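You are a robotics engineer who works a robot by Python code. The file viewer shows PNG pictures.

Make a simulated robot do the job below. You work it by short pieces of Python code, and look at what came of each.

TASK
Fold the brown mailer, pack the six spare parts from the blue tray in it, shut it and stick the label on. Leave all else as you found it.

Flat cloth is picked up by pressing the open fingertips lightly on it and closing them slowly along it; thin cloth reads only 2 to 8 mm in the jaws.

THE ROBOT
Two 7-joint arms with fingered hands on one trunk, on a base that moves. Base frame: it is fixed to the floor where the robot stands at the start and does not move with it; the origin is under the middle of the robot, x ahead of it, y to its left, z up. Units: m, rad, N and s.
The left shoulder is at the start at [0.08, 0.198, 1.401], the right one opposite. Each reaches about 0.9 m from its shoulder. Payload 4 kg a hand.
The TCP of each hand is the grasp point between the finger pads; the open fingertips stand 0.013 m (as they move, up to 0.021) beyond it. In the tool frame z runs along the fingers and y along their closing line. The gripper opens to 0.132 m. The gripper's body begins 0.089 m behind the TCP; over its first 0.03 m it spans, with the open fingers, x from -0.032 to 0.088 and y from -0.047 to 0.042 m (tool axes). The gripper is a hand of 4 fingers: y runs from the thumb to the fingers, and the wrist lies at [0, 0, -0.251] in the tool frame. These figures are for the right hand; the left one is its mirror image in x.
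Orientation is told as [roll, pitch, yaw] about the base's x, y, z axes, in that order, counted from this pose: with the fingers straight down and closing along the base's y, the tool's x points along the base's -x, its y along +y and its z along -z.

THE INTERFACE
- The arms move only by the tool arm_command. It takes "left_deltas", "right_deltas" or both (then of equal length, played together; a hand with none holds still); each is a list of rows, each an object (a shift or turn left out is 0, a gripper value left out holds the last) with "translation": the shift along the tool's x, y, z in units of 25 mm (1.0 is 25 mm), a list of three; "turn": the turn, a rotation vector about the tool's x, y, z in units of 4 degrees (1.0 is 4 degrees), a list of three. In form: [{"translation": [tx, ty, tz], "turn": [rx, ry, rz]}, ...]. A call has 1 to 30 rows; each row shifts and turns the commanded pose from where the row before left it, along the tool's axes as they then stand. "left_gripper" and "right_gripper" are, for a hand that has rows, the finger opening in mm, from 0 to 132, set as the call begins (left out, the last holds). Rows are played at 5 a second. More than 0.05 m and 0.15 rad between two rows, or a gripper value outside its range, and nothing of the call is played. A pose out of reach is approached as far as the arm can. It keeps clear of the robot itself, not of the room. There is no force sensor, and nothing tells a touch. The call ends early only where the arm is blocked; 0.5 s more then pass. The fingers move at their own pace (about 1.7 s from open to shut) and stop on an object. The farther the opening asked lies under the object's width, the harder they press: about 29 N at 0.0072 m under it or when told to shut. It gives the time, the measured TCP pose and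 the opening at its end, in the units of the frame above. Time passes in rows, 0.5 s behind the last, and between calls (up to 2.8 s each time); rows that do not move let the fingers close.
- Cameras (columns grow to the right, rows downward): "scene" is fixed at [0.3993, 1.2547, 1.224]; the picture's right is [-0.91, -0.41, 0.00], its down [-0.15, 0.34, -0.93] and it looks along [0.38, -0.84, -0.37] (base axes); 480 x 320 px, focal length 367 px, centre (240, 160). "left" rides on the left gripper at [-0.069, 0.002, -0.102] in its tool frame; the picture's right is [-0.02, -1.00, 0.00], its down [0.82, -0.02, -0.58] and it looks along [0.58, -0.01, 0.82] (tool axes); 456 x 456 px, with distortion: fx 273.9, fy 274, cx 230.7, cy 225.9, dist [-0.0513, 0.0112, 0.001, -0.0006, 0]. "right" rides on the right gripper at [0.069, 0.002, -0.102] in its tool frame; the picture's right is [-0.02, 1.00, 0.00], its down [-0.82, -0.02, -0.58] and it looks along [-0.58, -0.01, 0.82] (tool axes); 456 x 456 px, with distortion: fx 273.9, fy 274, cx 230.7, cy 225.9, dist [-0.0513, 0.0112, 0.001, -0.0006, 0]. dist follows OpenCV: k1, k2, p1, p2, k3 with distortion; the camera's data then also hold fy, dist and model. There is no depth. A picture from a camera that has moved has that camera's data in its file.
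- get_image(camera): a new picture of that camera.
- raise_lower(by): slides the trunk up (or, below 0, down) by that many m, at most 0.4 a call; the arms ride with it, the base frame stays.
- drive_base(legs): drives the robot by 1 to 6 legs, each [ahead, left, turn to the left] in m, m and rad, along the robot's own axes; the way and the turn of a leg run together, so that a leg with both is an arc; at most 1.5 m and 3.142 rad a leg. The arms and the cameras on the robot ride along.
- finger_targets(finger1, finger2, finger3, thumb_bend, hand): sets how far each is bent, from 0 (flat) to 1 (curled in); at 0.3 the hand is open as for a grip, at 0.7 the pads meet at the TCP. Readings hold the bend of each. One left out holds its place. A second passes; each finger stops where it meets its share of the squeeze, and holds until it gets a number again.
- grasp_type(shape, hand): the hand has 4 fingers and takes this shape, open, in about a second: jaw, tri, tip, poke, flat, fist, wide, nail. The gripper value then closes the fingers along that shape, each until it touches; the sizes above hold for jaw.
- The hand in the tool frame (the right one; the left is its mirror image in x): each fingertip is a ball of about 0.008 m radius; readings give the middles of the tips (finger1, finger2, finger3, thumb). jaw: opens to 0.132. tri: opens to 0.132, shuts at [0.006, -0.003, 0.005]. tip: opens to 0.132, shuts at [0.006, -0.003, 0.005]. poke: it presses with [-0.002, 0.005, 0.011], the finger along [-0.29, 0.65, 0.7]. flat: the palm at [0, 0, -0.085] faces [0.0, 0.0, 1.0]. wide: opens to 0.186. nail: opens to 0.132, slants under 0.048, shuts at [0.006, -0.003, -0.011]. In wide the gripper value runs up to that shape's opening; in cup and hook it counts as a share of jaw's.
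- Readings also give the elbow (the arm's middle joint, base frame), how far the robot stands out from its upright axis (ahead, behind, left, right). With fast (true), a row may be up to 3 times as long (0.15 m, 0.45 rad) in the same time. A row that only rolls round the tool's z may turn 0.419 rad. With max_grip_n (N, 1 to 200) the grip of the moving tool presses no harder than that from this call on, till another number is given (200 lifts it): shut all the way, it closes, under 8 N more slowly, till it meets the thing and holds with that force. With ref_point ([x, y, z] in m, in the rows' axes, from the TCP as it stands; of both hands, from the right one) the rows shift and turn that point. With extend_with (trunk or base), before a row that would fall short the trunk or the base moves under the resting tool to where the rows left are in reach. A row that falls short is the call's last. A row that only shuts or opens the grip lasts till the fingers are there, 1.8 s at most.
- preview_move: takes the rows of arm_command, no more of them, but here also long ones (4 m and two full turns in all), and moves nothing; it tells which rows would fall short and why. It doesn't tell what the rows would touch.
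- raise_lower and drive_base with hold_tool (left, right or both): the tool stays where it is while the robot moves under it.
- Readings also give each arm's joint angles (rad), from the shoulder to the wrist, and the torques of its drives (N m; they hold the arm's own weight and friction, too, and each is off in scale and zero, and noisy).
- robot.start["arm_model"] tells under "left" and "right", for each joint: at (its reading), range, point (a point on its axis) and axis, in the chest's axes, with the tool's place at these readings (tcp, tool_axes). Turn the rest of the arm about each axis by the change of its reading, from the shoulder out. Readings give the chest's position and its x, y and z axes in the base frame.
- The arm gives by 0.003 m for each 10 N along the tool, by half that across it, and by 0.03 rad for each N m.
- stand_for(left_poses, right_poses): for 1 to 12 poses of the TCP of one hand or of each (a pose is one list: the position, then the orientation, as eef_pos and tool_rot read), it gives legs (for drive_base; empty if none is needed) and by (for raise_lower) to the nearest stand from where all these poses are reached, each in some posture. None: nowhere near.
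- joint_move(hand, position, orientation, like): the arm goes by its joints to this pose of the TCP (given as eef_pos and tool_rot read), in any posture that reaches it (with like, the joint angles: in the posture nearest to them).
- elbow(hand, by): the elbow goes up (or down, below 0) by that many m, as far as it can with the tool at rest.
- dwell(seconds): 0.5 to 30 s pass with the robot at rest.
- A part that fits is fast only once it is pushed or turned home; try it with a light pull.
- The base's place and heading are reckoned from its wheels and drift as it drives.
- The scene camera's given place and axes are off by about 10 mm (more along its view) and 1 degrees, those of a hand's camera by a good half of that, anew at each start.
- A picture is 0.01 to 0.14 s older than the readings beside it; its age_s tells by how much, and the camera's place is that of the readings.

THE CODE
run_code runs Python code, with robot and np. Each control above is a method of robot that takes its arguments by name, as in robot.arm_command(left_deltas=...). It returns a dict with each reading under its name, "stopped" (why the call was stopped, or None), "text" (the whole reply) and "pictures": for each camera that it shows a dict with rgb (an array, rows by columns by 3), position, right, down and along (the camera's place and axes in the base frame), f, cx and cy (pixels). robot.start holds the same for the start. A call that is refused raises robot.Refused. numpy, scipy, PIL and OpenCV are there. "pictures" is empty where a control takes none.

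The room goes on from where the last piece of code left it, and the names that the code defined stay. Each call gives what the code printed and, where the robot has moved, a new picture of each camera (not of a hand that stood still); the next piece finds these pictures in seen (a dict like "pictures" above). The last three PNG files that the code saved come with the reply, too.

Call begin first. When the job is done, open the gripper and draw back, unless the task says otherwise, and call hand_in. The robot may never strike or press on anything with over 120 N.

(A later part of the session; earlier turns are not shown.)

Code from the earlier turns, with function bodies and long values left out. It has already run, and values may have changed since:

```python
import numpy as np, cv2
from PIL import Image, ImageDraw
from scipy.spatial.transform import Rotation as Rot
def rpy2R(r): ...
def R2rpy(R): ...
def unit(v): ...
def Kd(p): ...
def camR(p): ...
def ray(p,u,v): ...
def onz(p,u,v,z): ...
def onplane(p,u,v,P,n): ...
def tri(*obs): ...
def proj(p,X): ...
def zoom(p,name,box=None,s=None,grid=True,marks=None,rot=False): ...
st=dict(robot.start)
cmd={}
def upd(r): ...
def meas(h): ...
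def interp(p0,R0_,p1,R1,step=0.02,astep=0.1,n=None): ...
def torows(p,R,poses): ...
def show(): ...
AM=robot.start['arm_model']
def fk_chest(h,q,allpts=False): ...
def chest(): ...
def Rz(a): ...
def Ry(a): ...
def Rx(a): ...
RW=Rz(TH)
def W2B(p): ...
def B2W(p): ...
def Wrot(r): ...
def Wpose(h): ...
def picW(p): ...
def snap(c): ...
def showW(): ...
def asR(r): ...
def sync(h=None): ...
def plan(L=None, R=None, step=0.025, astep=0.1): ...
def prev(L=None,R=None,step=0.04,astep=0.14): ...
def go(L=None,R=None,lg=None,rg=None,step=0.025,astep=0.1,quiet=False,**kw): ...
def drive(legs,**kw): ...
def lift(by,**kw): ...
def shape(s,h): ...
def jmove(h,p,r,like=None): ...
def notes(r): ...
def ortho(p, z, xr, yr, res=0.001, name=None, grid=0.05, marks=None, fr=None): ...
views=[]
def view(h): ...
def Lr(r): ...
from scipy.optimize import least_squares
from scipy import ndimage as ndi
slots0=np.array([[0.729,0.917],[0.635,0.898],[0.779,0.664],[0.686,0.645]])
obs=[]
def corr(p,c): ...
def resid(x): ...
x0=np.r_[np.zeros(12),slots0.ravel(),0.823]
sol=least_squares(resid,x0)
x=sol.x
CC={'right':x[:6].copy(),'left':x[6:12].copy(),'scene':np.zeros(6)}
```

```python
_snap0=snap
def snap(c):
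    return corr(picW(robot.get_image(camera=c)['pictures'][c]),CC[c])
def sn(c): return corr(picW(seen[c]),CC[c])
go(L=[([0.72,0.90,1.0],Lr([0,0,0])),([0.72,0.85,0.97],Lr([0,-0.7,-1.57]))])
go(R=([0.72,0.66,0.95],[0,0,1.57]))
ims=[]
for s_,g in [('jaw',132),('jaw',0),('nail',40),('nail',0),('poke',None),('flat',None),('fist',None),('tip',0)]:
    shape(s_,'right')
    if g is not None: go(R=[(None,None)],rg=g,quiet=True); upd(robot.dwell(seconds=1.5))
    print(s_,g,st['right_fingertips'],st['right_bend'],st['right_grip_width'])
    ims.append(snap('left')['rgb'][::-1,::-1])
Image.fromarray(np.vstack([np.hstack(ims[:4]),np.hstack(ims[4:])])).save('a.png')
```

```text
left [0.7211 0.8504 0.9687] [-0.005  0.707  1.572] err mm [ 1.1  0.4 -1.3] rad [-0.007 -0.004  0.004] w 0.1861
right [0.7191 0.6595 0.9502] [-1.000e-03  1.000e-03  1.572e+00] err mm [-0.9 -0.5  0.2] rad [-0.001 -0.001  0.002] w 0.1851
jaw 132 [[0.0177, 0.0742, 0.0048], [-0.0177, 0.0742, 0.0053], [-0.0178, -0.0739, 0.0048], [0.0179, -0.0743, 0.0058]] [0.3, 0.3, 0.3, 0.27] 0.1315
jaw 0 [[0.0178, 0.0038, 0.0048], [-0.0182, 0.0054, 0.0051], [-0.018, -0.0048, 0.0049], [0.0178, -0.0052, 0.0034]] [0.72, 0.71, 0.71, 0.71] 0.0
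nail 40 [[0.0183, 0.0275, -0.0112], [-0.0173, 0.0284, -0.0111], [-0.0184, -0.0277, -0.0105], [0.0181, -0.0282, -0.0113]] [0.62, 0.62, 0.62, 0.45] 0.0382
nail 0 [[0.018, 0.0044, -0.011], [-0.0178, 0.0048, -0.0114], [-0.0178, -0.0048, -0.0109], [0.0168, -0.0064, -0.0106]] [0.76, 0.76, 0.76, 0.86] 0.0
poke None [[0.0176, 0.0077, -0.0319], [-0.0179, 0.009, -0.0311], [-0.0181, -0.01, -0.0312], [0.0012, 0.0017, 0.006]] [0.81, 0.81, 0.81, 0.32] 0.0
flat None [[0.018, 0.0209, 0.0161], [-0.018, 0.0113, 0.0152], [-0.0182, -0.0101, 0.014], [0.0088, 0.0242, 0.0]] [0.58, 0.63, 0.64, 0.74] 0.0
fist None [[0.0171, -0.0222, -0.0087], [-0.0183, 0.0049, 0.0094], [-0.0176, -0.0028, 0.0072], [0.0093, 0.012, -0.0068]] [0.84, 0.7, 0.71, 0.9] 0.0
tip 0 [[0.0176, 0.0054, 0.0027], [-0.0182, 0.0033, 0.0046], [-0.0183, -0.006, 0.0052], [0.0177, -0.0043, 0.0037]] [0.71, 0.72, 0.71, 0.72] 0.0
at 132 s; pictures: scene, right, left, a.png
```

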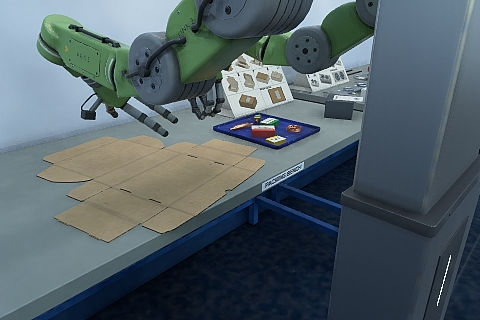

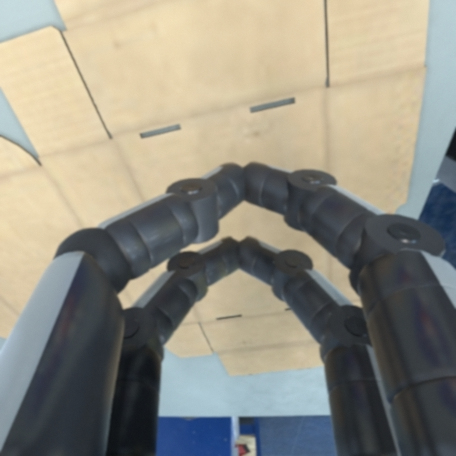

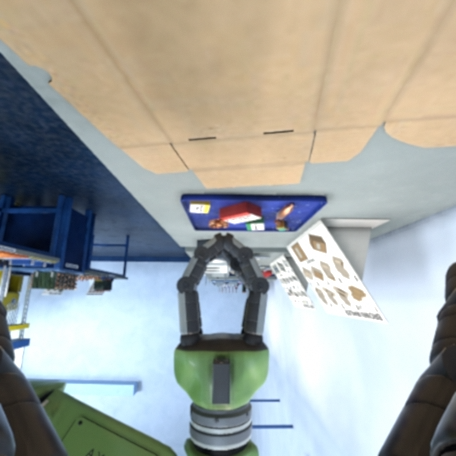

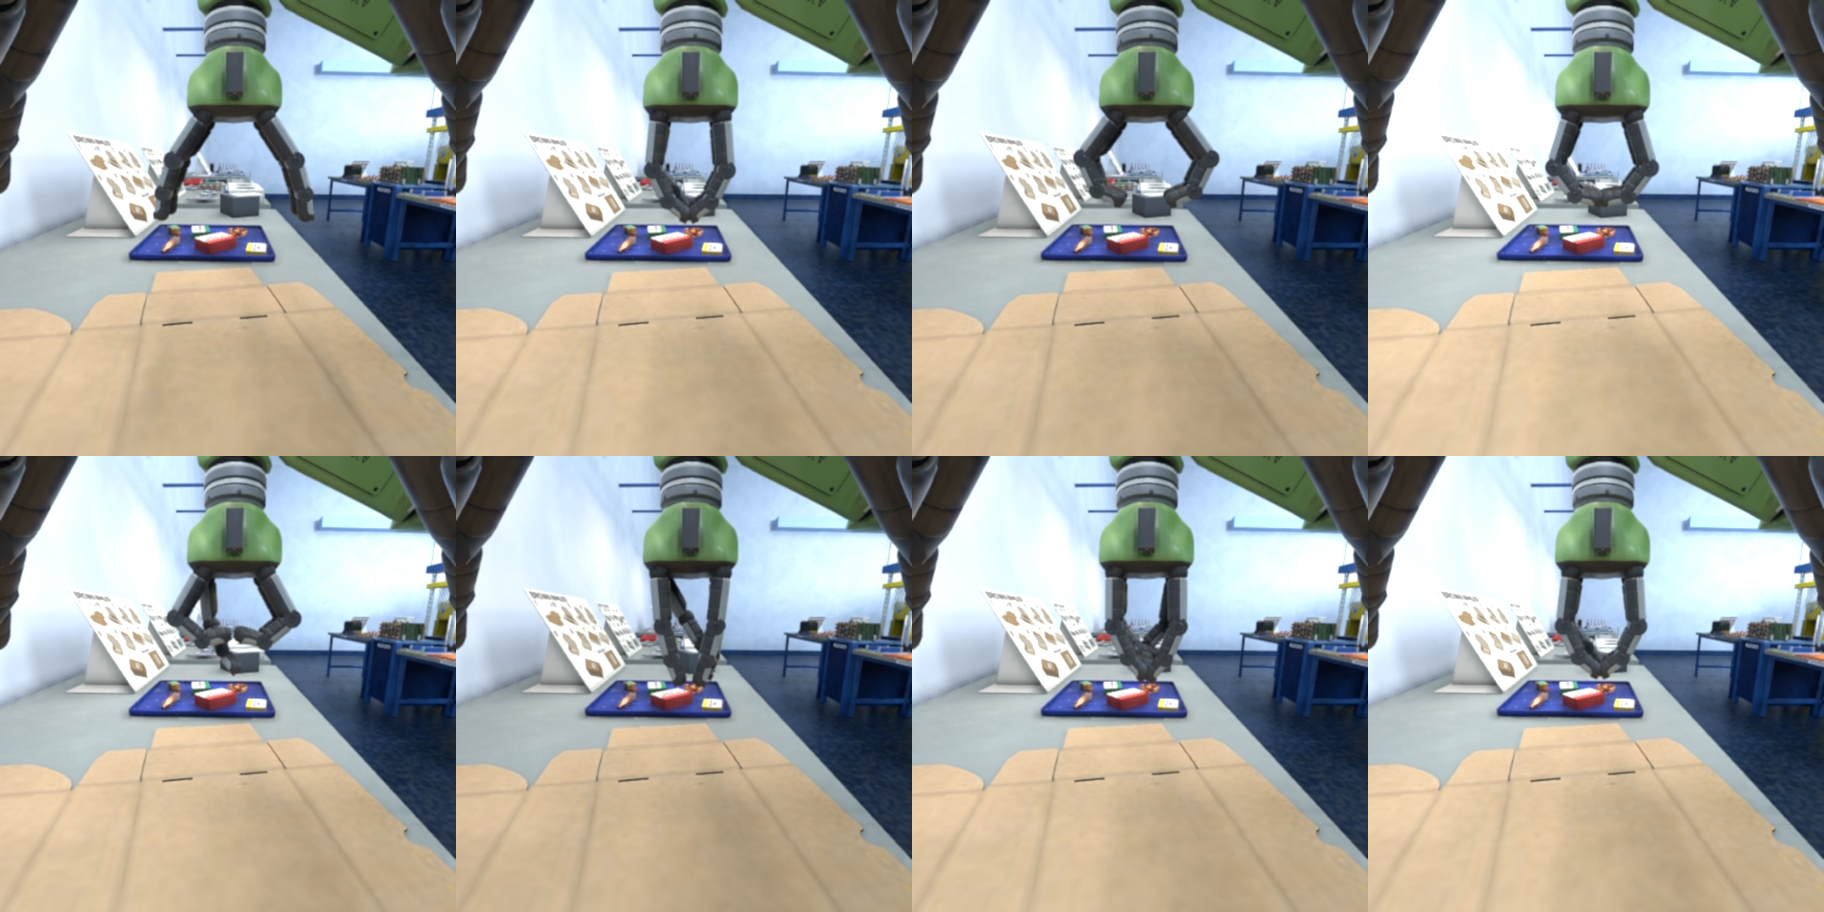

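```python
shape('jaw','right')
go(R=([0.72,0.70,0.86],[0,0,1.57]),rg=0)
go(L=([0.72,0.92,0.93],Lr([0,-0.6,-1.57])))
def tips(h):
    p,R=Wpose(h);return p+np.array(st[h+'_fingertips'])@R.T
def jac(h):
    P,Rt,pts,axs=fk_chest(h,st[h+'_joint angles'],True)
    J=np.array([np.r_[np.cross(a,P-p),a] for p,a in zip(pts,axs)]).T
    C=RW.T@chest()[1];return np.vstack([C@J[:3],C@J[3:]])
def tq(h): return np.array(st[h+'_joint torques'])
def force(h,t0):
    J=jac(h)[:3];return np.linalg.lstsq(J.T,tq(h)-t0,rcond=None)[0]
z=0.848;go(R=([0.72,0.70,z],None));t0=tq('right')
while z>0.805:
    z-=0.002;go(R=([0.72,0.70,z],None),quiet=True)
    p,_=Wpose('right');print(round(z,4),(p-cmd['right'][0]).round(4),tips('right')[:,2].round(4),force('right',t0).round(1),st['right_bend'])
    if p[2]-z>0.003: break
zoom(snap('left'),'a.png',(130,100,330,300),rot=True,grid=False)
```

```text
right [0.7191 0.7    0.8594] [0.005 0.003 1.572] err mm [-0.9  0.  -0.6] rad [-0.003  0.005  0.002] w 0.1026
left [0.7212 0.9203 0.9276] [-0.003  0.607  1.571] err mm [ 1.2  0.3 -2.4] rad [-0.007 -0.002  0.001] w 0.1861
right [0.7199 0.6986 0.848 ] [0.003 0.003 1.573] err mm [-0.1 -1.4 -0. ] rad [-0.003  0.003  0.003] w 0.0369
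0.846 [-0.0003 -0.0014 -0.0003] [0.8407 0.8402 0.8409 0.8405] [-3.6 -0.6  3.9] [0.66, 0.65, 0.66, 0.65]
0.844 [ 0.0008 -0.0013 -0.0009] [0.8387 0.8372 0.8364 0.8375] [-3.1  0.4  2.7] [0.7, 0.7, 0.7, 0.7]
0.842 [-0.0005 -0.0003 -0.0005] [0.837  0.8372 0.8382 0.8375] [-3.7  0.4  3.9] [0.72, 0.71, 0.72, 0.71]
0.84 [ 0.0002 -0.     -0.0001] [0.8354 0.8356 0.8366 0.8359] [-1.8  1.   1.6] [0.72, 0.71, 0.72, 0.71]
0.838 [ 0.0002  0.0009 -0.0002] [0.8333 0.8335 0.8345 0.8338] [-0.5  0.6  1.2] [0.72, 0.71, 0.72, 0.71]
0.836 [ 0.0012 -0.0001 -0.0001] [0.8314 0.8316 0.8326 0.8319] [ 0.5 -0.3 -0. ] [0.72, 0.71, 0.72, 0.71]
0.834 [-0.0003 -0.0015 -0.0013] [0.8282 0.8284 0.8294 0.8287] [-1.1 -0.2  1.9] [0.72, 0.71, 0.72, 0.71]
0.832 [ 0.0012 -0.0008  0.0005] [0.828  0.8282 0.8292 0.8285] [ 0.5  0.2 -0.4] [0.72, 0.71, 0.72, 0.71]
0.83 [ 0.0011 -0.0012 -0.    ] [0.8255 0.8257 0.8267 0.826 ] [-0.4  1.1  0.4] [0.72, 0.71, 0.72, 0.71]
0.828 [ 0.001  -0.0003  0.0002] [0.8237 0.8239 0.8249 0.8242] [-0.4 -0.   0.4] [0.72, 0.71, 0.72, 0.71]
0.826 [-0.0013 -0.0002  0.0011] [0.8226 0.8228 0.8238 0.8231] [-0.1  0.2  0.2] [0.72, 0.71, 0.72, 0.71]
0.824 [-0.0007  0.0004 -0.0001] [0.8194 0.8196 0.8206 0.8199] [-2.7  0.8  2.9] [0.72, 0.71, 0.72, 0.71]
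0.822 [-0.0003 -0.0006  0.0004] [0.8179 0.8181 0.8191 0.8184] [-0.7  0.1  1.3] [0.72, 0.71, 0.72, 0.71]
0.82 [-0.0007 -0.0006  0.0006] [0.816  0.8163 0.8174 0.8166] [ 0.2 -0.  -0.2] [0.72, 0.71, 0.72, 0.71]
0.818 [-0.0001 -0.0007 -0.0004] [0.8131 0.8133 0.8143 0.8136] [-0.3 -0.1  0.5] [0.72, 0.71, 0.72, 0.71]
0.816 [-0.0001 -0.0004  0.0002] [0.8117 0.8119 0.8129 0.8122] [ 0.5  0.7 -2.6] [0.72, 0.71, 0.72, 0.71]
0.814 [-0.     -0.0004  0.0021] [0.8115 0.8118 0.8129 0.8121] [ 3.  -0.  -7.4] [0.72, 0.71, 0.72, 0.71]
0.812 [ 0.     -0.0005  0.0039] [0.8112 0.8123 0.8128 0.8118] [  3.1   0.4 -10.5] [0.72, 0.71, 0.72, 0.71]
at 147 s; pictures: scene, right, left, a.png
```

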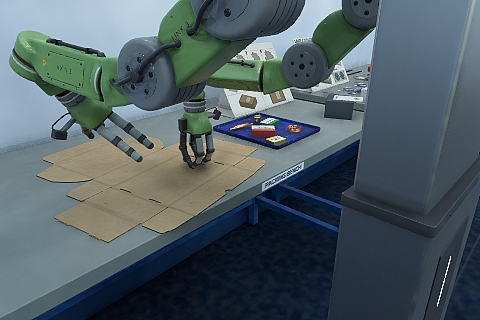

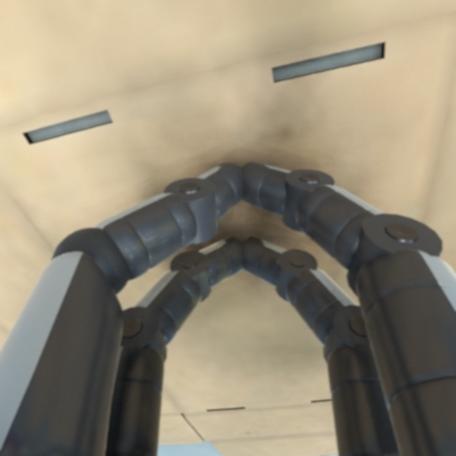

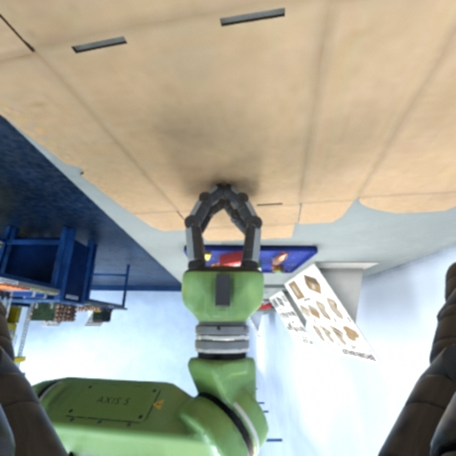

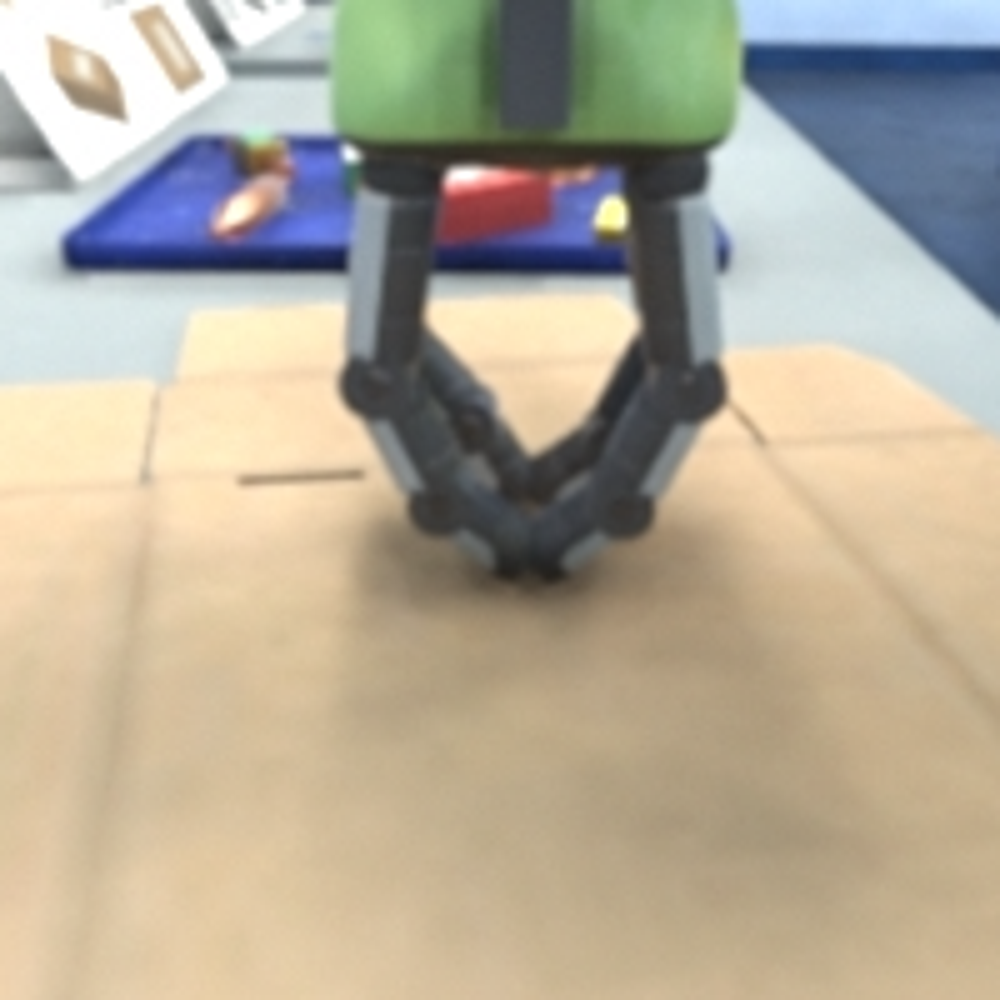

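```python
close1=snap('right');zoom(close1,'b.png',(230,20,420,110),s=6)
go(R=([0.72,0.70,0.90],None))
ZB=0.8043
sl=x[12:20].reshape(4,2);cB=sl.mean(0);vy=(sl[0]+sl[1]-sl[2]-sl[3]);aB=np.arctan2(-vy[0],vy[1]);print(cB,aB,np.linalg.norm(vy)/2,np.linalg.norm(sl[0]-sl[1]))
vs=[corr(p,CC[p['hand']]) for p in views]
st_=[]
for p in vs:
    im=ortho(p,ZB,(-0.2,0.45),(-0.33,0.33),res=0.0005,fr=(cB,aB)).astype(np.float32)
    bad=ndi.binary_dilation(im.sum(2)<150,iterations=1);bad=ndi.binary_dilation(ndi.binary_opening(bad,iterations=8),iterations=25)
    im/=np.median(im[350+450:550+450,500:800].reshape(-1,3),0)+1e-3
    im[bad]=np.nan;st_.append(im)
import warnings;warnings.simplefilter('ignore')
mos=np.nan_to_num(np.nanmedian(np.array(st_),0));mos8=np.clip((mos-0.45)*330,0,255).astype(np.uint8)
I=Image.fromarray(mos8);d=ImageDraw.Draw(I)
for a in np.arange(-0.2,0.45,0.05):
    d.text((2,(0.45-a)/0.0005-5),'%.2f'%a,fill=(255,0,0))
    for b in np.arange(-0.3,0.33,0.05):
        c=(0.33-b)/0.0005;r_=(0.45-a)/0.0005;d.line([c-3,r_,c+3,r_],fill=(255,0,255));d.line([c,r_-3,c,r_+3],fill=(255,0,255))
for b in np.arange(-0.3,0.33,0.05): d.text(((0.33-b)/0.0005-10,2),'%.2f'%b,fill=(255,0,0))
I.save('a.png')
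```

```text
right [0.7193 0.6983 0.8988] [0.000e+00 1.000e-03 1.571e+00] err mm [-0.7 -1.7 -1.2] rad [-0.001  0.     0.001] w 0.0
[0.71182906 0.78019312] 0.19675771049730076 0.2662559691598333 0.0982638348973859
at 148 s; pictures: scene, right, b.png, a.png
```

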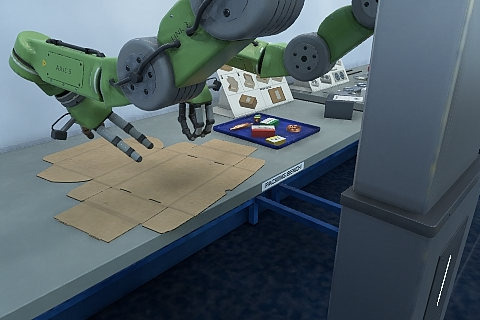

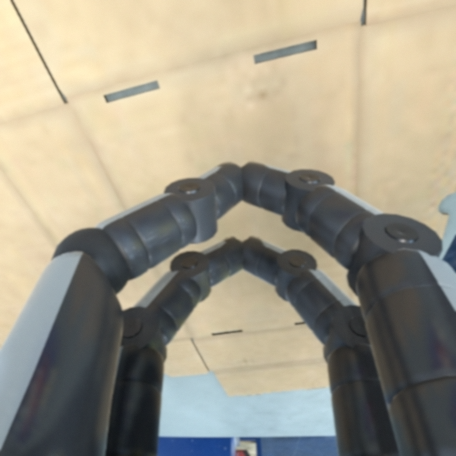

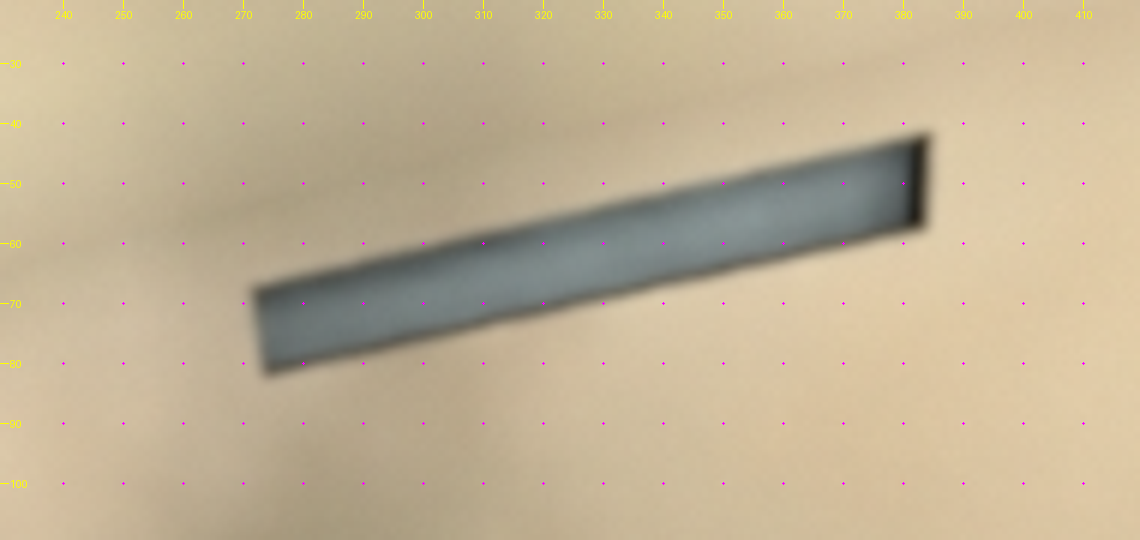

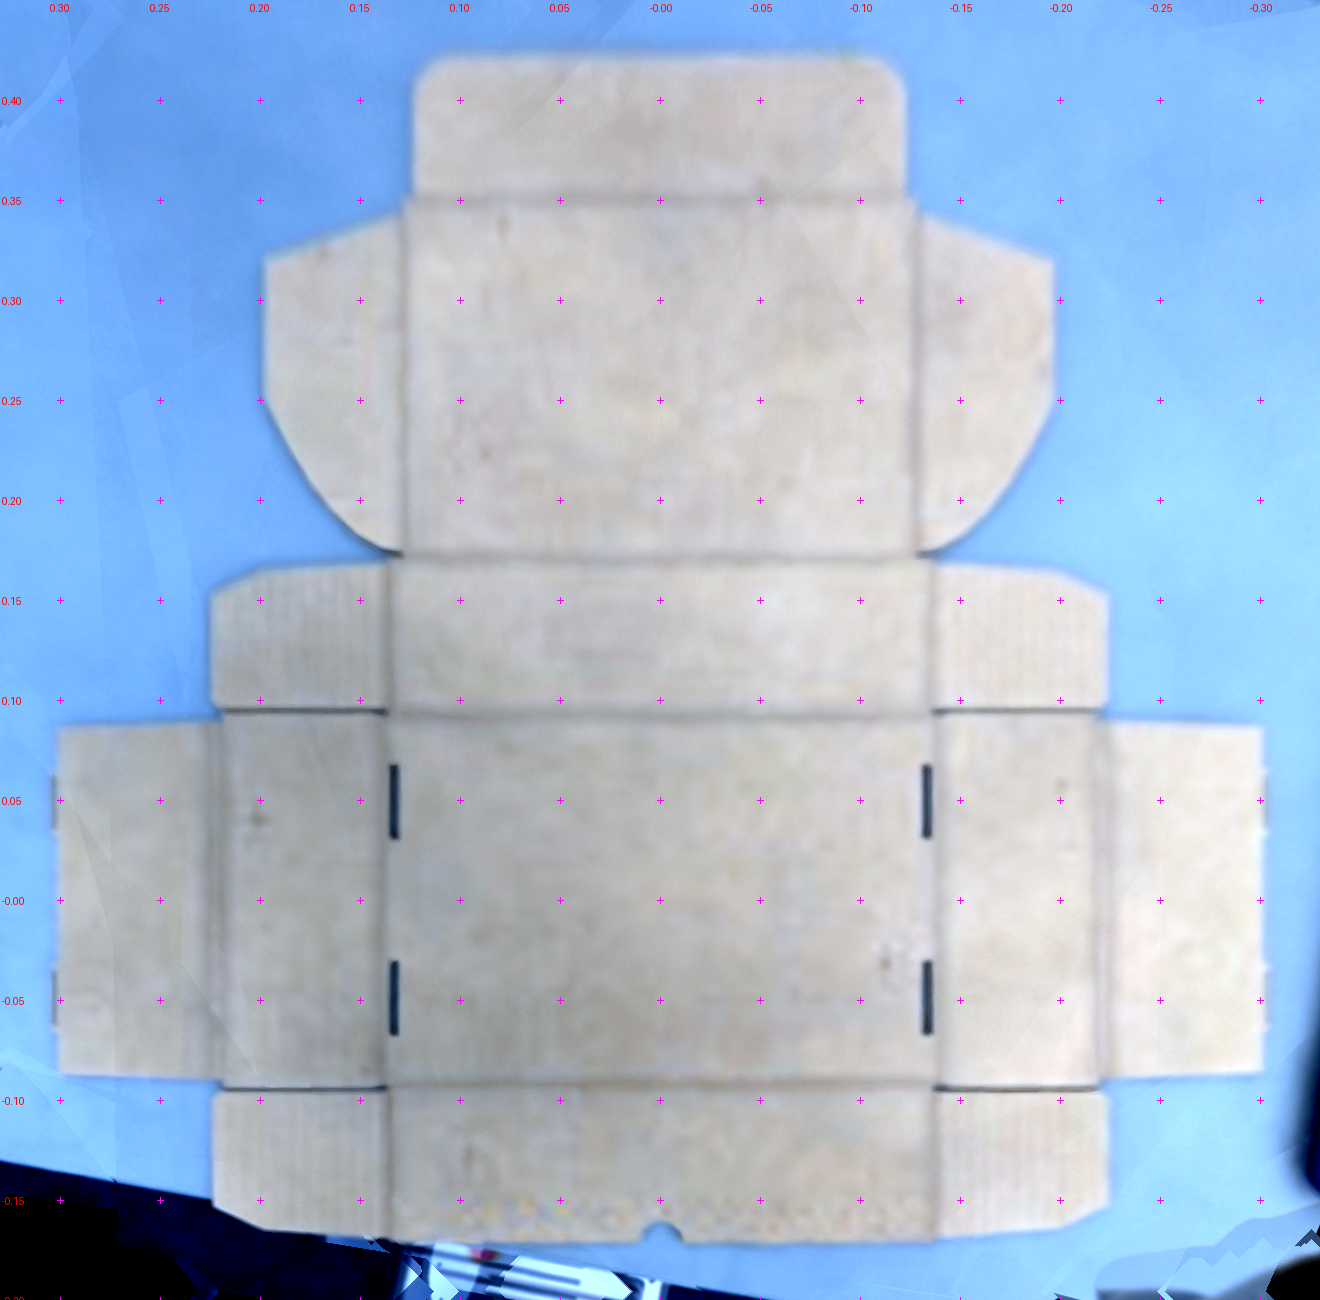

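```python
ZT=0.8027
ortho(vs[1],ZT,(0.46,0.62),(0.5,1.06),res=0.0005,name='a.png',grid=0.02)
ortho(vs[7],ZT,(0.46,0.62),(0.55,1.11),res=0.0005,name='b.png',grid=0.02)
def ik(h,p,R,q0,c=None,C=None,w=0.02):
    if c is None: c=B2W(chest()[0]);C=RW.T@chest()[1]
    pt=C.T@(np.array(p)-c);Rt=C.T@asR(R);rg=np.array(AM[h]['range']);q=np.clip(np.array(q0,float),rg[:,0]+.02,rg[:,1]-.02)
    for it in range(60):
        P,Rm,pts,axs=fk_chest(h,q,True)
        e=np.r_[pt-P,0.3*Rot.from_matrix(Rt@Rm.T).as_rotvec()]
        if np.linalg.norm(e)<2e-4: break
        J=np.array([np.r_[np.cross(a,P-b),0.3*a] for b,a in zip(pts,axs)]).T
        free=np.ones(7)
        for k in range(3):
            Jf=J*free;dq=Jf.T@np.linalg.solve(Jf@Jf.T+w*w*np.eye(6),e)
            bad=((q+dq<rg[:,0]+.02)&(dq<0)|(q+dq>rg[:,1]-.02)&(dq>0))&(free>0)
            if not bad.any(): break
            free[bad]=0.0
        dq*=min(1,0.4/max(1e-9,abs(dq).max()));q=np.clip(q+dq,rg[:,0]+.02,rg[:,1]-.02)
    return q,np.linalg.norm(e),pts@C.T+c
seeds={'left':[[0.2,-0.3,1.3,0.9,1.1,-2.5,-0.5],[0.2,0.3,0.6,0.6,0.5,-1.5,0],[0.2,-0.3,1.3,0.9,-1.1,2.5,0.5],[0.2,0.3,0.6,0.6,2.2,1.5,0],[0.6,-0.6,0.8,1.5,-2,-1,0],[0.6,0,0.8,1,0,1,1]]}
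seeds['right']=seeds['left']
def reach(h,p,R,c=None,C=None):
    best=None
    for s_ in [st[h+'_joint angles']]+seeds[h]:
        o=ik(h,p,R,s_,c,C)
        if best is None or o[1]<best[1]: best=o
        if o[1]<1e-3: return o
    return best
import time;t=time.time()
for cz in(1.40,1.25):
  for pit in(0.4,0,-0.5,-0.9):
    print(cz,pit,[(xx,int(reach('right',[xx,-0.05,0.83],[0,pit,0],np.array([0,0,cz]),np.eye(3))[1]<1e-3)) for xx in(0.2,0.25,0.3,0.35,0.4,0.5,0.6,0.65,0.7,0.8)])
print(time.time()-t)
```

```text
1.4 0.4 [(0.2, 1), (0.25, 1), (0.3, 1), (0.35, 1), (0.4, 1), (0.5, 1), (0.6, 0), (0.65, 0), (0.7, 0), (0.8, 0)]
1.4 0 [(0.2, 1), (0.25, 1), (0.3, 1), (0.35, 1), (0.4, 1), (0.5, 1), (0.6, 1), (0.65, 0), (0.7, 0), (0.8, 0)]
1.4 -0.5 [(0.2, 1), (0.25, 1), (0.3, 1), (0.35, 1), (0.4, 1), (0.5, 1), (0.6, 1), (0.65, 1), (0.7, 1), (0.8, 0)]
1.4 -0.9 [(0.2, 0), (0.25, 1), (0.3, 1), (0.35, 1), (0.4, 1), (0.5, 1), (0.6, 1), (0.65, 1), (0.7, 1), (0.8, 0)]
1.25 0.4 [(0.2, 0), (0.25, 0), (0.3, 0), (0.35, 1), (0.4, 1), (0.5, 1), (0.6, 0), (0.65, 0), (0.7, 0), (0.8, 0)]
1.25 0 [(0.2, 1), (0.25, 1), (0.3, 1), (0.35, 1), (0.4, 1), (0.5, 1), (0.6, 1), (0.65, 1), (0.7, 0), (0.8, 0)]
1.25 -0.5 [(0.2, 1), (0.25, 1), (0.3, 1), (0.35, 1), (0.4, 1), (0.5, 1), (0.6, 1), (0.65, 1), (0.7, 1), (0.8, 0)]
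1.25 -0.9 [(0.2, 0), (0.25, 1), (0.3, 1), (0.35, 1), (0.4, 1), (0.5, 1), (0.6, 1), (0.65, 1), (0.7, 1), (0.8, 1)]
8.687565565109253
at 148 s; pictures: a.png, b.png
```

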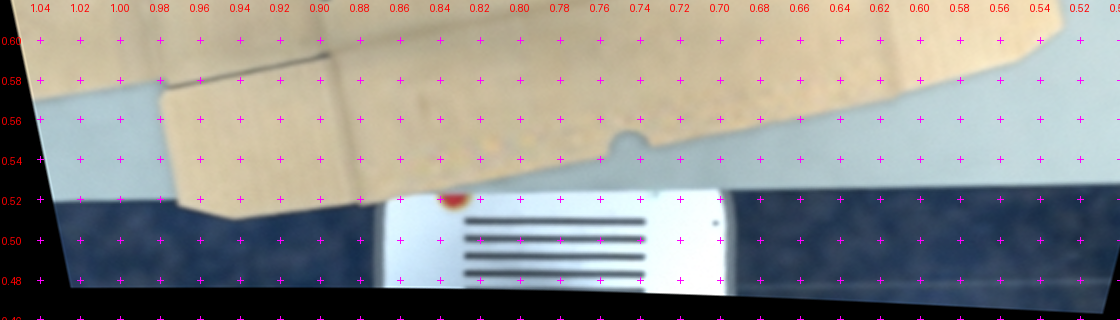

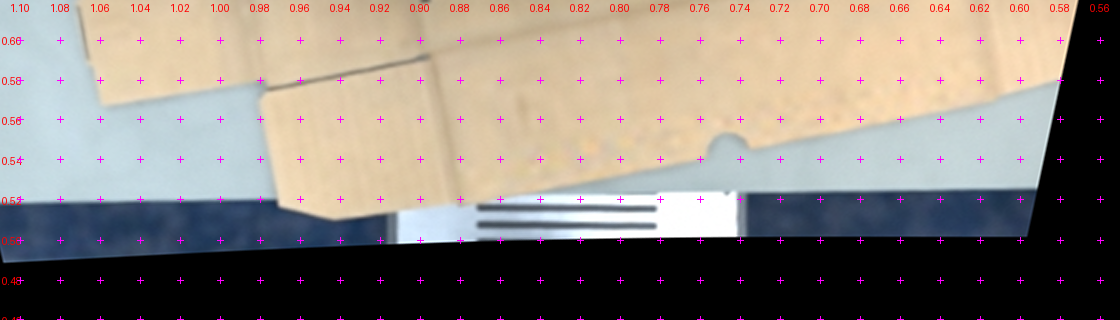

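```python
box={'c':cB.copy(),'a':aB}
def BX(u,v,h=0.0): return np.r_[box['c'],ZB+h]+Rz(box['a'])@np.array([u,v,0])
def BR(r): return Rz(box['a'])@asR(r)
def toB(P):
    return (np.array(P)-np.r_[box['c'],ZB])@Rz(box['a'])
go(L=[([0.70,0.92,0.95],Lr([0,0,-0.8])),(BX(0,0.09,0.09),BR(Lr([0,0,0])))],R=[([0.72,0.66,0.92],[0,0,0.8]),(BX(0,-0.09,0.09),BR([0,0,0]))])
shape('jaw','left')
go(L=[(None,None)],lg=0);upd(robot.dwell(seconds=1))
go(L=(BX(0,0.09,0.025),None),R=(BX(0,-0.09,0.025),None))
tl,tr=tq('left'),tq('right')
go(L=(BX(0,0.09,0.010),None),R=(BX(0,-0.09,0.010),None),step=0.004)
print(force('left',tl),force('right',tr));showW()
```

```text
left [0.6937 0.8668 0.8937] [ 6.000e-03  2.000e-03 -2.944e+00] err mm [-0.5 -1.6 -0.6] rad [-0.005 -0.003  0.001] w 0.1861
right [0.7285 0.6905 0.8948] [-0.002  0.005  0.2  ] err mm [-1.  -1.4  0.5] rad [-0.003  0.005  0.003] w 0.0
left [0.6939 0.8669 0.8938] [ 6.000e-03  2.000e-03 -2.944e+00] err mm [-0.3 -1.6 -0.5] rad [-0.005 -0.003  0.001] w 0.0
left [0.6938 0.8678 0.827 ] [ 0.006  0.    -2.944] err mm [-0.4 -0.6 -2.3] rad [-0.006 -0.001  0.001] w 0.0
right [0.7292 0.6912 0.8283] [-0.002  0.006  0.201] err mm [-0.2 -0.8 -1. ] rad [-0.003  0.005  0.004] w 0.0
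left [0.6961 0.8671 0.818 ] [ 0.007  0.007 -2.943] err mm [ 1.8 -1.4  3.7] rad [-0.005 -0.008  0.002] w 0.0
right [0.7303 0.6903 0.8168] [-0.006 -0.002  0.202] err mm [ 0.9 -1.6  2.5] rad [-0.005 -0.003  0.005] w 0.0
[ 3.86107182  1.08922507 -9.34889845] [ 2.74281248 -0.5118477  -6.81259373]
left [0.6961 0.8671 0.818 ] [ 0.007  0.007 -2.943] w 0.0 q [-0.293, -0.244, 0.972, 0.74, 0.546, -1.754, -0.534]
right [0.7303 0.6903 0.8168] [-0.006 -0.002  0.202] w 0.0 q [-0.241, -0.026, 0.693, 0.843, 0.569, -1.826, -0.962]
base [0.23  0.788] -0.007 chest z 1.3999 t 161.9
at 162 s; pictures: scene, right, left
```

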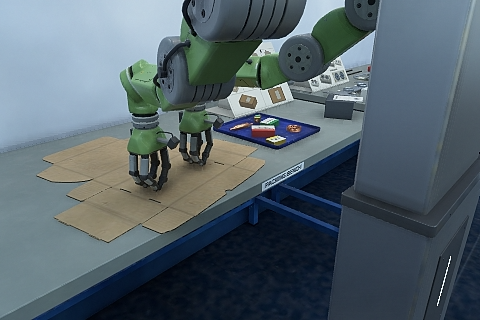

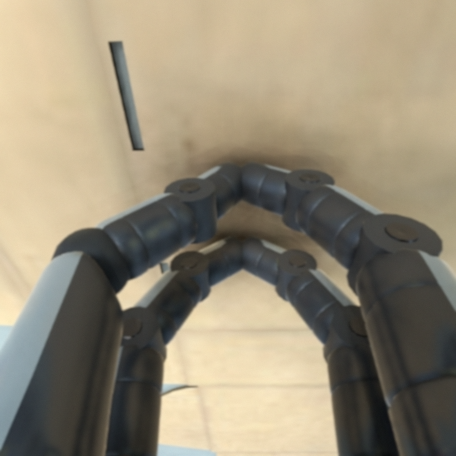

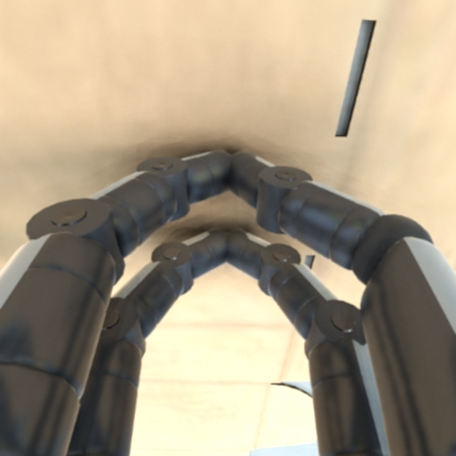

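```python
def slide(c1,a1,n=4,hands=('left','right'),step=0.01):
    c0,a0=box['c'].copy(),box['a'];rel={h:(toB(cmd[h][0]),Rz(-a0)@cmd[h][1]) for h in hands};wp={h:[] for h in hands}
    for i in range(1,n+1):
        box['c']=c0+(np.array(c1)-c0)*i/n;box['a']=a0+(a1-a0)*i/n
        for h in hands: wp[h].append((BX(*rel[h][0]),BR(rel[h][1])))
    return go(L=wp.get('left'),R=wp.get('right'),step=step)
slide([0.612,0.88],0.014)
go(L=(BX(0,0.09,0.08),None),R=(BX(0,-0.09,0.08),None))
go(L=(BX(0.02,0.16,0.16),BR(Lr([0,0.25,0]))),R=(BX(0.02,-0.16,0.16),BR([0,0.25,0])),lg=132,rg=132)
drive([[-0.10,0.09,0.02]]);showW()
ortho(snap('right'),ZB,(0.4,1.1),(0.5,1.25),name='a.png')
```

```text
left [0.6141 0.9657 0.8167] [ 0.013  0.01  -3.119] err mm [ 3.4 -4.3  2.4] rad [-0.013 -0.01   0.008] w 0.0
right [0.6155 0.7881 0.8165] [-0.001 -0.003  0.018] err mm [ 2.3 -1.9  2.2] rad [-0.001 -0.003  0.004] w 0.0
left [0.6126 0.9692 0.8813] [ 8.000e-03 -2.000e-03 -3.124e+00] err mm [ 1.9 -0.8 -3. ] rad [-0.008  0.002  0.003] w 0.0
right [0.6136 0.7885 0.8838] [-0.003  0.005  0.017] err mm [ 0.4 -1.6 -0.5] rad [-0.003  0.005  0.003] w 0.0
left [0.6322 1.0386 0.9619] [ 0.005 -0.246 -3.127] err mm [ 2.4 -1.7 -2.4] rad [-0.005 -0.004  0.002] w 0.1309
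right [0.6355 0.7206 0.9636] [-0.005  0.244  0.016] err mm [ 1.3  0.3 -0.7] rad [-0.005 -0.006  0.003] w 0.1319
left [0.5244 1.1362 0.9623] [ 0.008 -0.246 -3.107] w 0.1309 q [0.147, -0.541, 1.559, 0.691, 0.998, -2.552, -0.679]
right [0.5332 0.8184 0.9642] [-0.004  0.246  0.036] w 0.1319 q [-0.332, -0.379, 1.391, 0.745, 1.178, -2.642, -0.14]
base [0.133 0.878] 0.01 chest z 1.4004 t 171.0
at 171 s; pictures: scene, right, left, a.png
```

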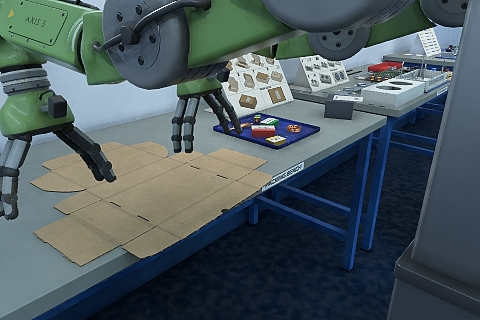

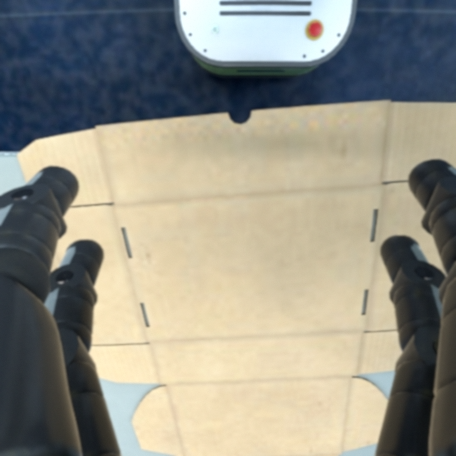

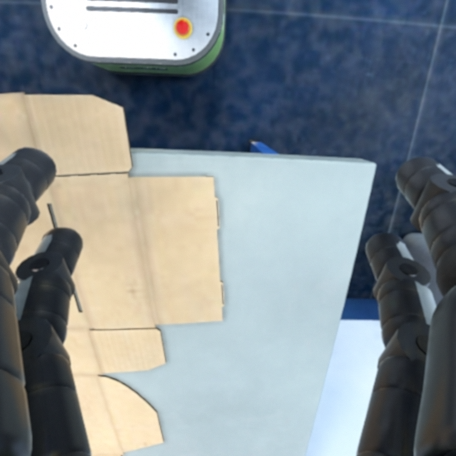

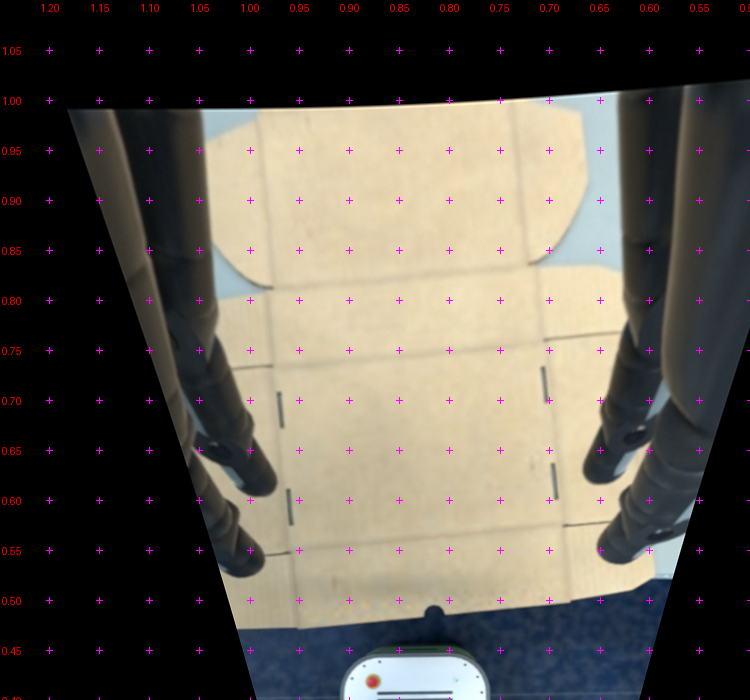

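```python
SL=np.array([[0.0491,0.1331],[-0.0491,0.1331],[0.0491,-0.1331],[-0.0491,-0.1331]])
def fitrigid(A,B):
    a0=A.mean(0);b0=B.mean(0);H=(A-a0).T@(B-b0);an=np.arctan2(H[0,1]-H[1,0],H[0,0]+H[1,1]);R=Rz(an)[:2,:2]
    c=b0-R@a0;return c,an,np.linalg.norm(A@R.T+c-B,axis=1)
def locslots(pics,win=0.02,setit=True):
    A=[];Bp=[]
    for p in pics:
        for s_ in SL:
            res=0.0005;xr=(s_[0]-0.02-win,s_[0]+0.02+win);yr=(s_[1]-win,s_[1]+win)
            im=ortho(p,ZB,xr,yr,res=res,fr=(box['c'],box['a'])).astype(float)
            g=im[...,0];bg=cv2.medianBlur(g.astype(np.uint8),31).astype(float);d=bg-g
            lab,n=ndi.label((d>22)&(bg>100));best=None
            for k in range(1,n+1):
                rr,cc=np.nonzero(lab==k)
                if len(rr)<150: continue
                Lg=(rr.max()-rr.min())*res;Wd=len(rr)*res*res/max(Lg,1e-3)
                if 0.033<Lg<0.043 and 0.002<Wd<0.009 and (cc.max()-cc.min())*res<0.016:
                    w=np.minimum(d[rr,cc],0.7*d[rr,cc].max());best=[xr[1]-np.average(rr,weights=w)*res,yr[1]-np.average(cc,weights=w)*res]
            if best: A.append(s_);Bp.append(BX(*best)[:2])
    if len(A)<2: print('slots found',len(A));return None
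    c,an,e=fitrigid(np.array(A),np.array(Bp));print('box',c.round(4),round(an,4),'n',len(A),'res mm',(e*1000).round(1))
    if setit: box['c']=c;box['a']=an
    return c,an
box.update(c=np.array([0.655,0.832]),a=0.095)
locslots([snap('right')])
go(L=(BX(0,0.09,0.09),BR(Lr([0,0,0]))),R=(BX(0,-0.09,0.09),BR([0,0,0])),lg=0,rg=0);upd(robot.dwell(seconds=1))
go(L=(BX(0,0.09,0.025),None),R=(BX(0,-0.09,0.025),None))
tl,tr=tq('left'),tq('right')
go(L=(BX(0,0.09,0.008),None),R=(BX(0,-0.09,0.008),None),step=0.004)
print(force('left',tl),force('right',tr))
slide([0.605,0.885],0.005,step=0.005)
go(L=(BX(0,0.09,0.08),None),R=(BX(0,-0.09,0.08),None))
locslots([snap('right'),snap('left')],win=0.03)
```

```text
box [0.6546 0.8331] 0.0967 n 4 res mm [0.4 0.3 0.5 0.3]
left [0.6486 0.9231 0.8941] [ 1.000e-03  0.000e+00 -3.041e+00] err mm [ 2.6  0.4 -0.2] rad [-0.001 -0.     0.004] w 0.0493
right [0.6656 0.7412 0.8945] [ 0.001 -0.003  0.095] err mm [ 2.3 -2.3  0.2] rad [ 0.001 -0.003 -0.002] w 0.0503
left [0.6467 0.9232 0.8291] [ 1.000e-03  0.000e+00 -3.041e+00] err mm [ 0.8  0.6 -0.2] rad [-0.001 -0.     0.004] w 0.0003
right [0.6651 0.7425 0.8295] [ 0.001 -0.002  0.095] err mm [ 1.8 -1.   0.2] rad [ 0.001 -0.002 -0.002] w 0.0001
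left [0.6486 0.9228 0.8156] [ 2.000e-03  4.000e-03 -3.045e+00] err mm [2.6 0.1 3.3] rad [-0.002 -0.004 -0.   ] w 0.0003
right [0.6661 0.7416 0.8167] [ 0.001 -0.009  0.094] err mm [ 2.8 -1.9  4.4] rad [ 0.002 -0.009 -0.003] w 0.0001
[ 1.24799219 -0.28921824 -9.59566591] [  1.2162201    2.05894014 -10.29584234]
left [0.6094 0.9723 0.8165] [ 0.006  0.008 -3.132] err mm [ 4.8 -2.7  4.2] rad [-0.006 -0.008  0.004] w 0.0003
right [0.6106 0.7943 0.8161] [ 0.001 -0.007  0.012] err mm [ 5.2 -0.7  3.8] rad [ 0.001 -0.007  0.007] w 0.0001
left [0.6046 0.9748 0.8852] [-1.000e-03 -5.000e-03 -3.133e+00] err mm [ 0.  -0.2  0.9] rad [0.001 0.005 0.003] w 0.0003
right [0.6073 0.7925 0.8858] [0.002 0.003 0.001] err mm [ 1.9 -2.5  1.5] rad [ 0.002  0.003 -0.004] w 0.0001
slots found 0
at 183 s; pictures: scene, right, left
```

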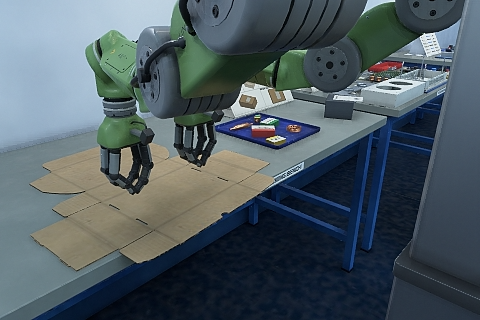

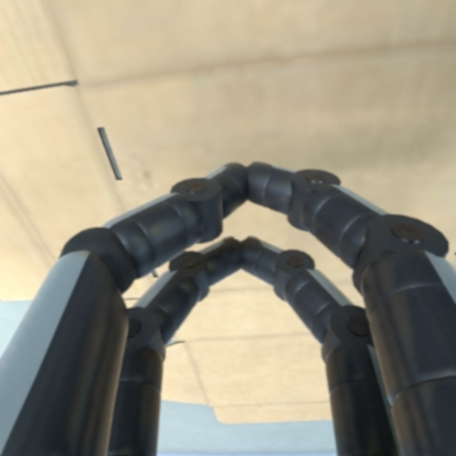

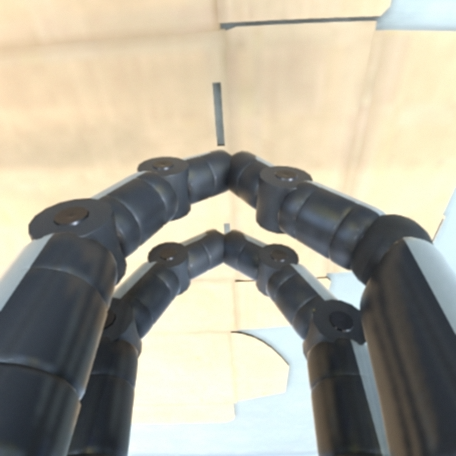

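```python
go(L=([0.55,1.12,0.98],Lr([0,0,0])),R=([0.58,0.84,0.98],[0,0.2,0]),lg=132,rg=132);upd(robot.dwell(seconds=1))
box.update(c=np.array([0.65,0.838]),a=0.09)
p=snap('right');locslots([p]);ortho(p,ZB,(0.4,1.1),(0.5,1.25),name='a.png');showW()
```

```text
left [0.5481 1.1189 0.9821] [-3.00e-03 -4.00e-03  3.14e+00] err mm [-1.9 -1.1  2.1] rad [ 0.003  0.004 -0.002] w 0.1312
right [0.5815 0.8381 0.9786] [-0.004  0.193 -0.   ] err mm [ 1.5 -1.9 -1.4] rad [-0.004 -0.007  0.001] w 0.1315
box [0.6441 0.8405] 0.0823 n 4 res mm [0.3 0.3 0.1 0.4]
left [0.5482 1.1187 0.982 ] [-3.00e-03 -4.00e-03  3.14e+00] w 0.1312 q [0.108, -0.696, 1.513, 1.037, 0.876, -2.358, -0.815]
right [0.5814 0.8384 0.9788] [-0.004  0.193 -0.   ] w 0.1315 q [-0.347, -0.176, 1.311, 0.649, 1.117, -2.576, -0.143]
base [0.133 0.877] 0.01 chest z 1.4019 t 187.0
at 187 s; pictures: scene, right, left, a.png
```

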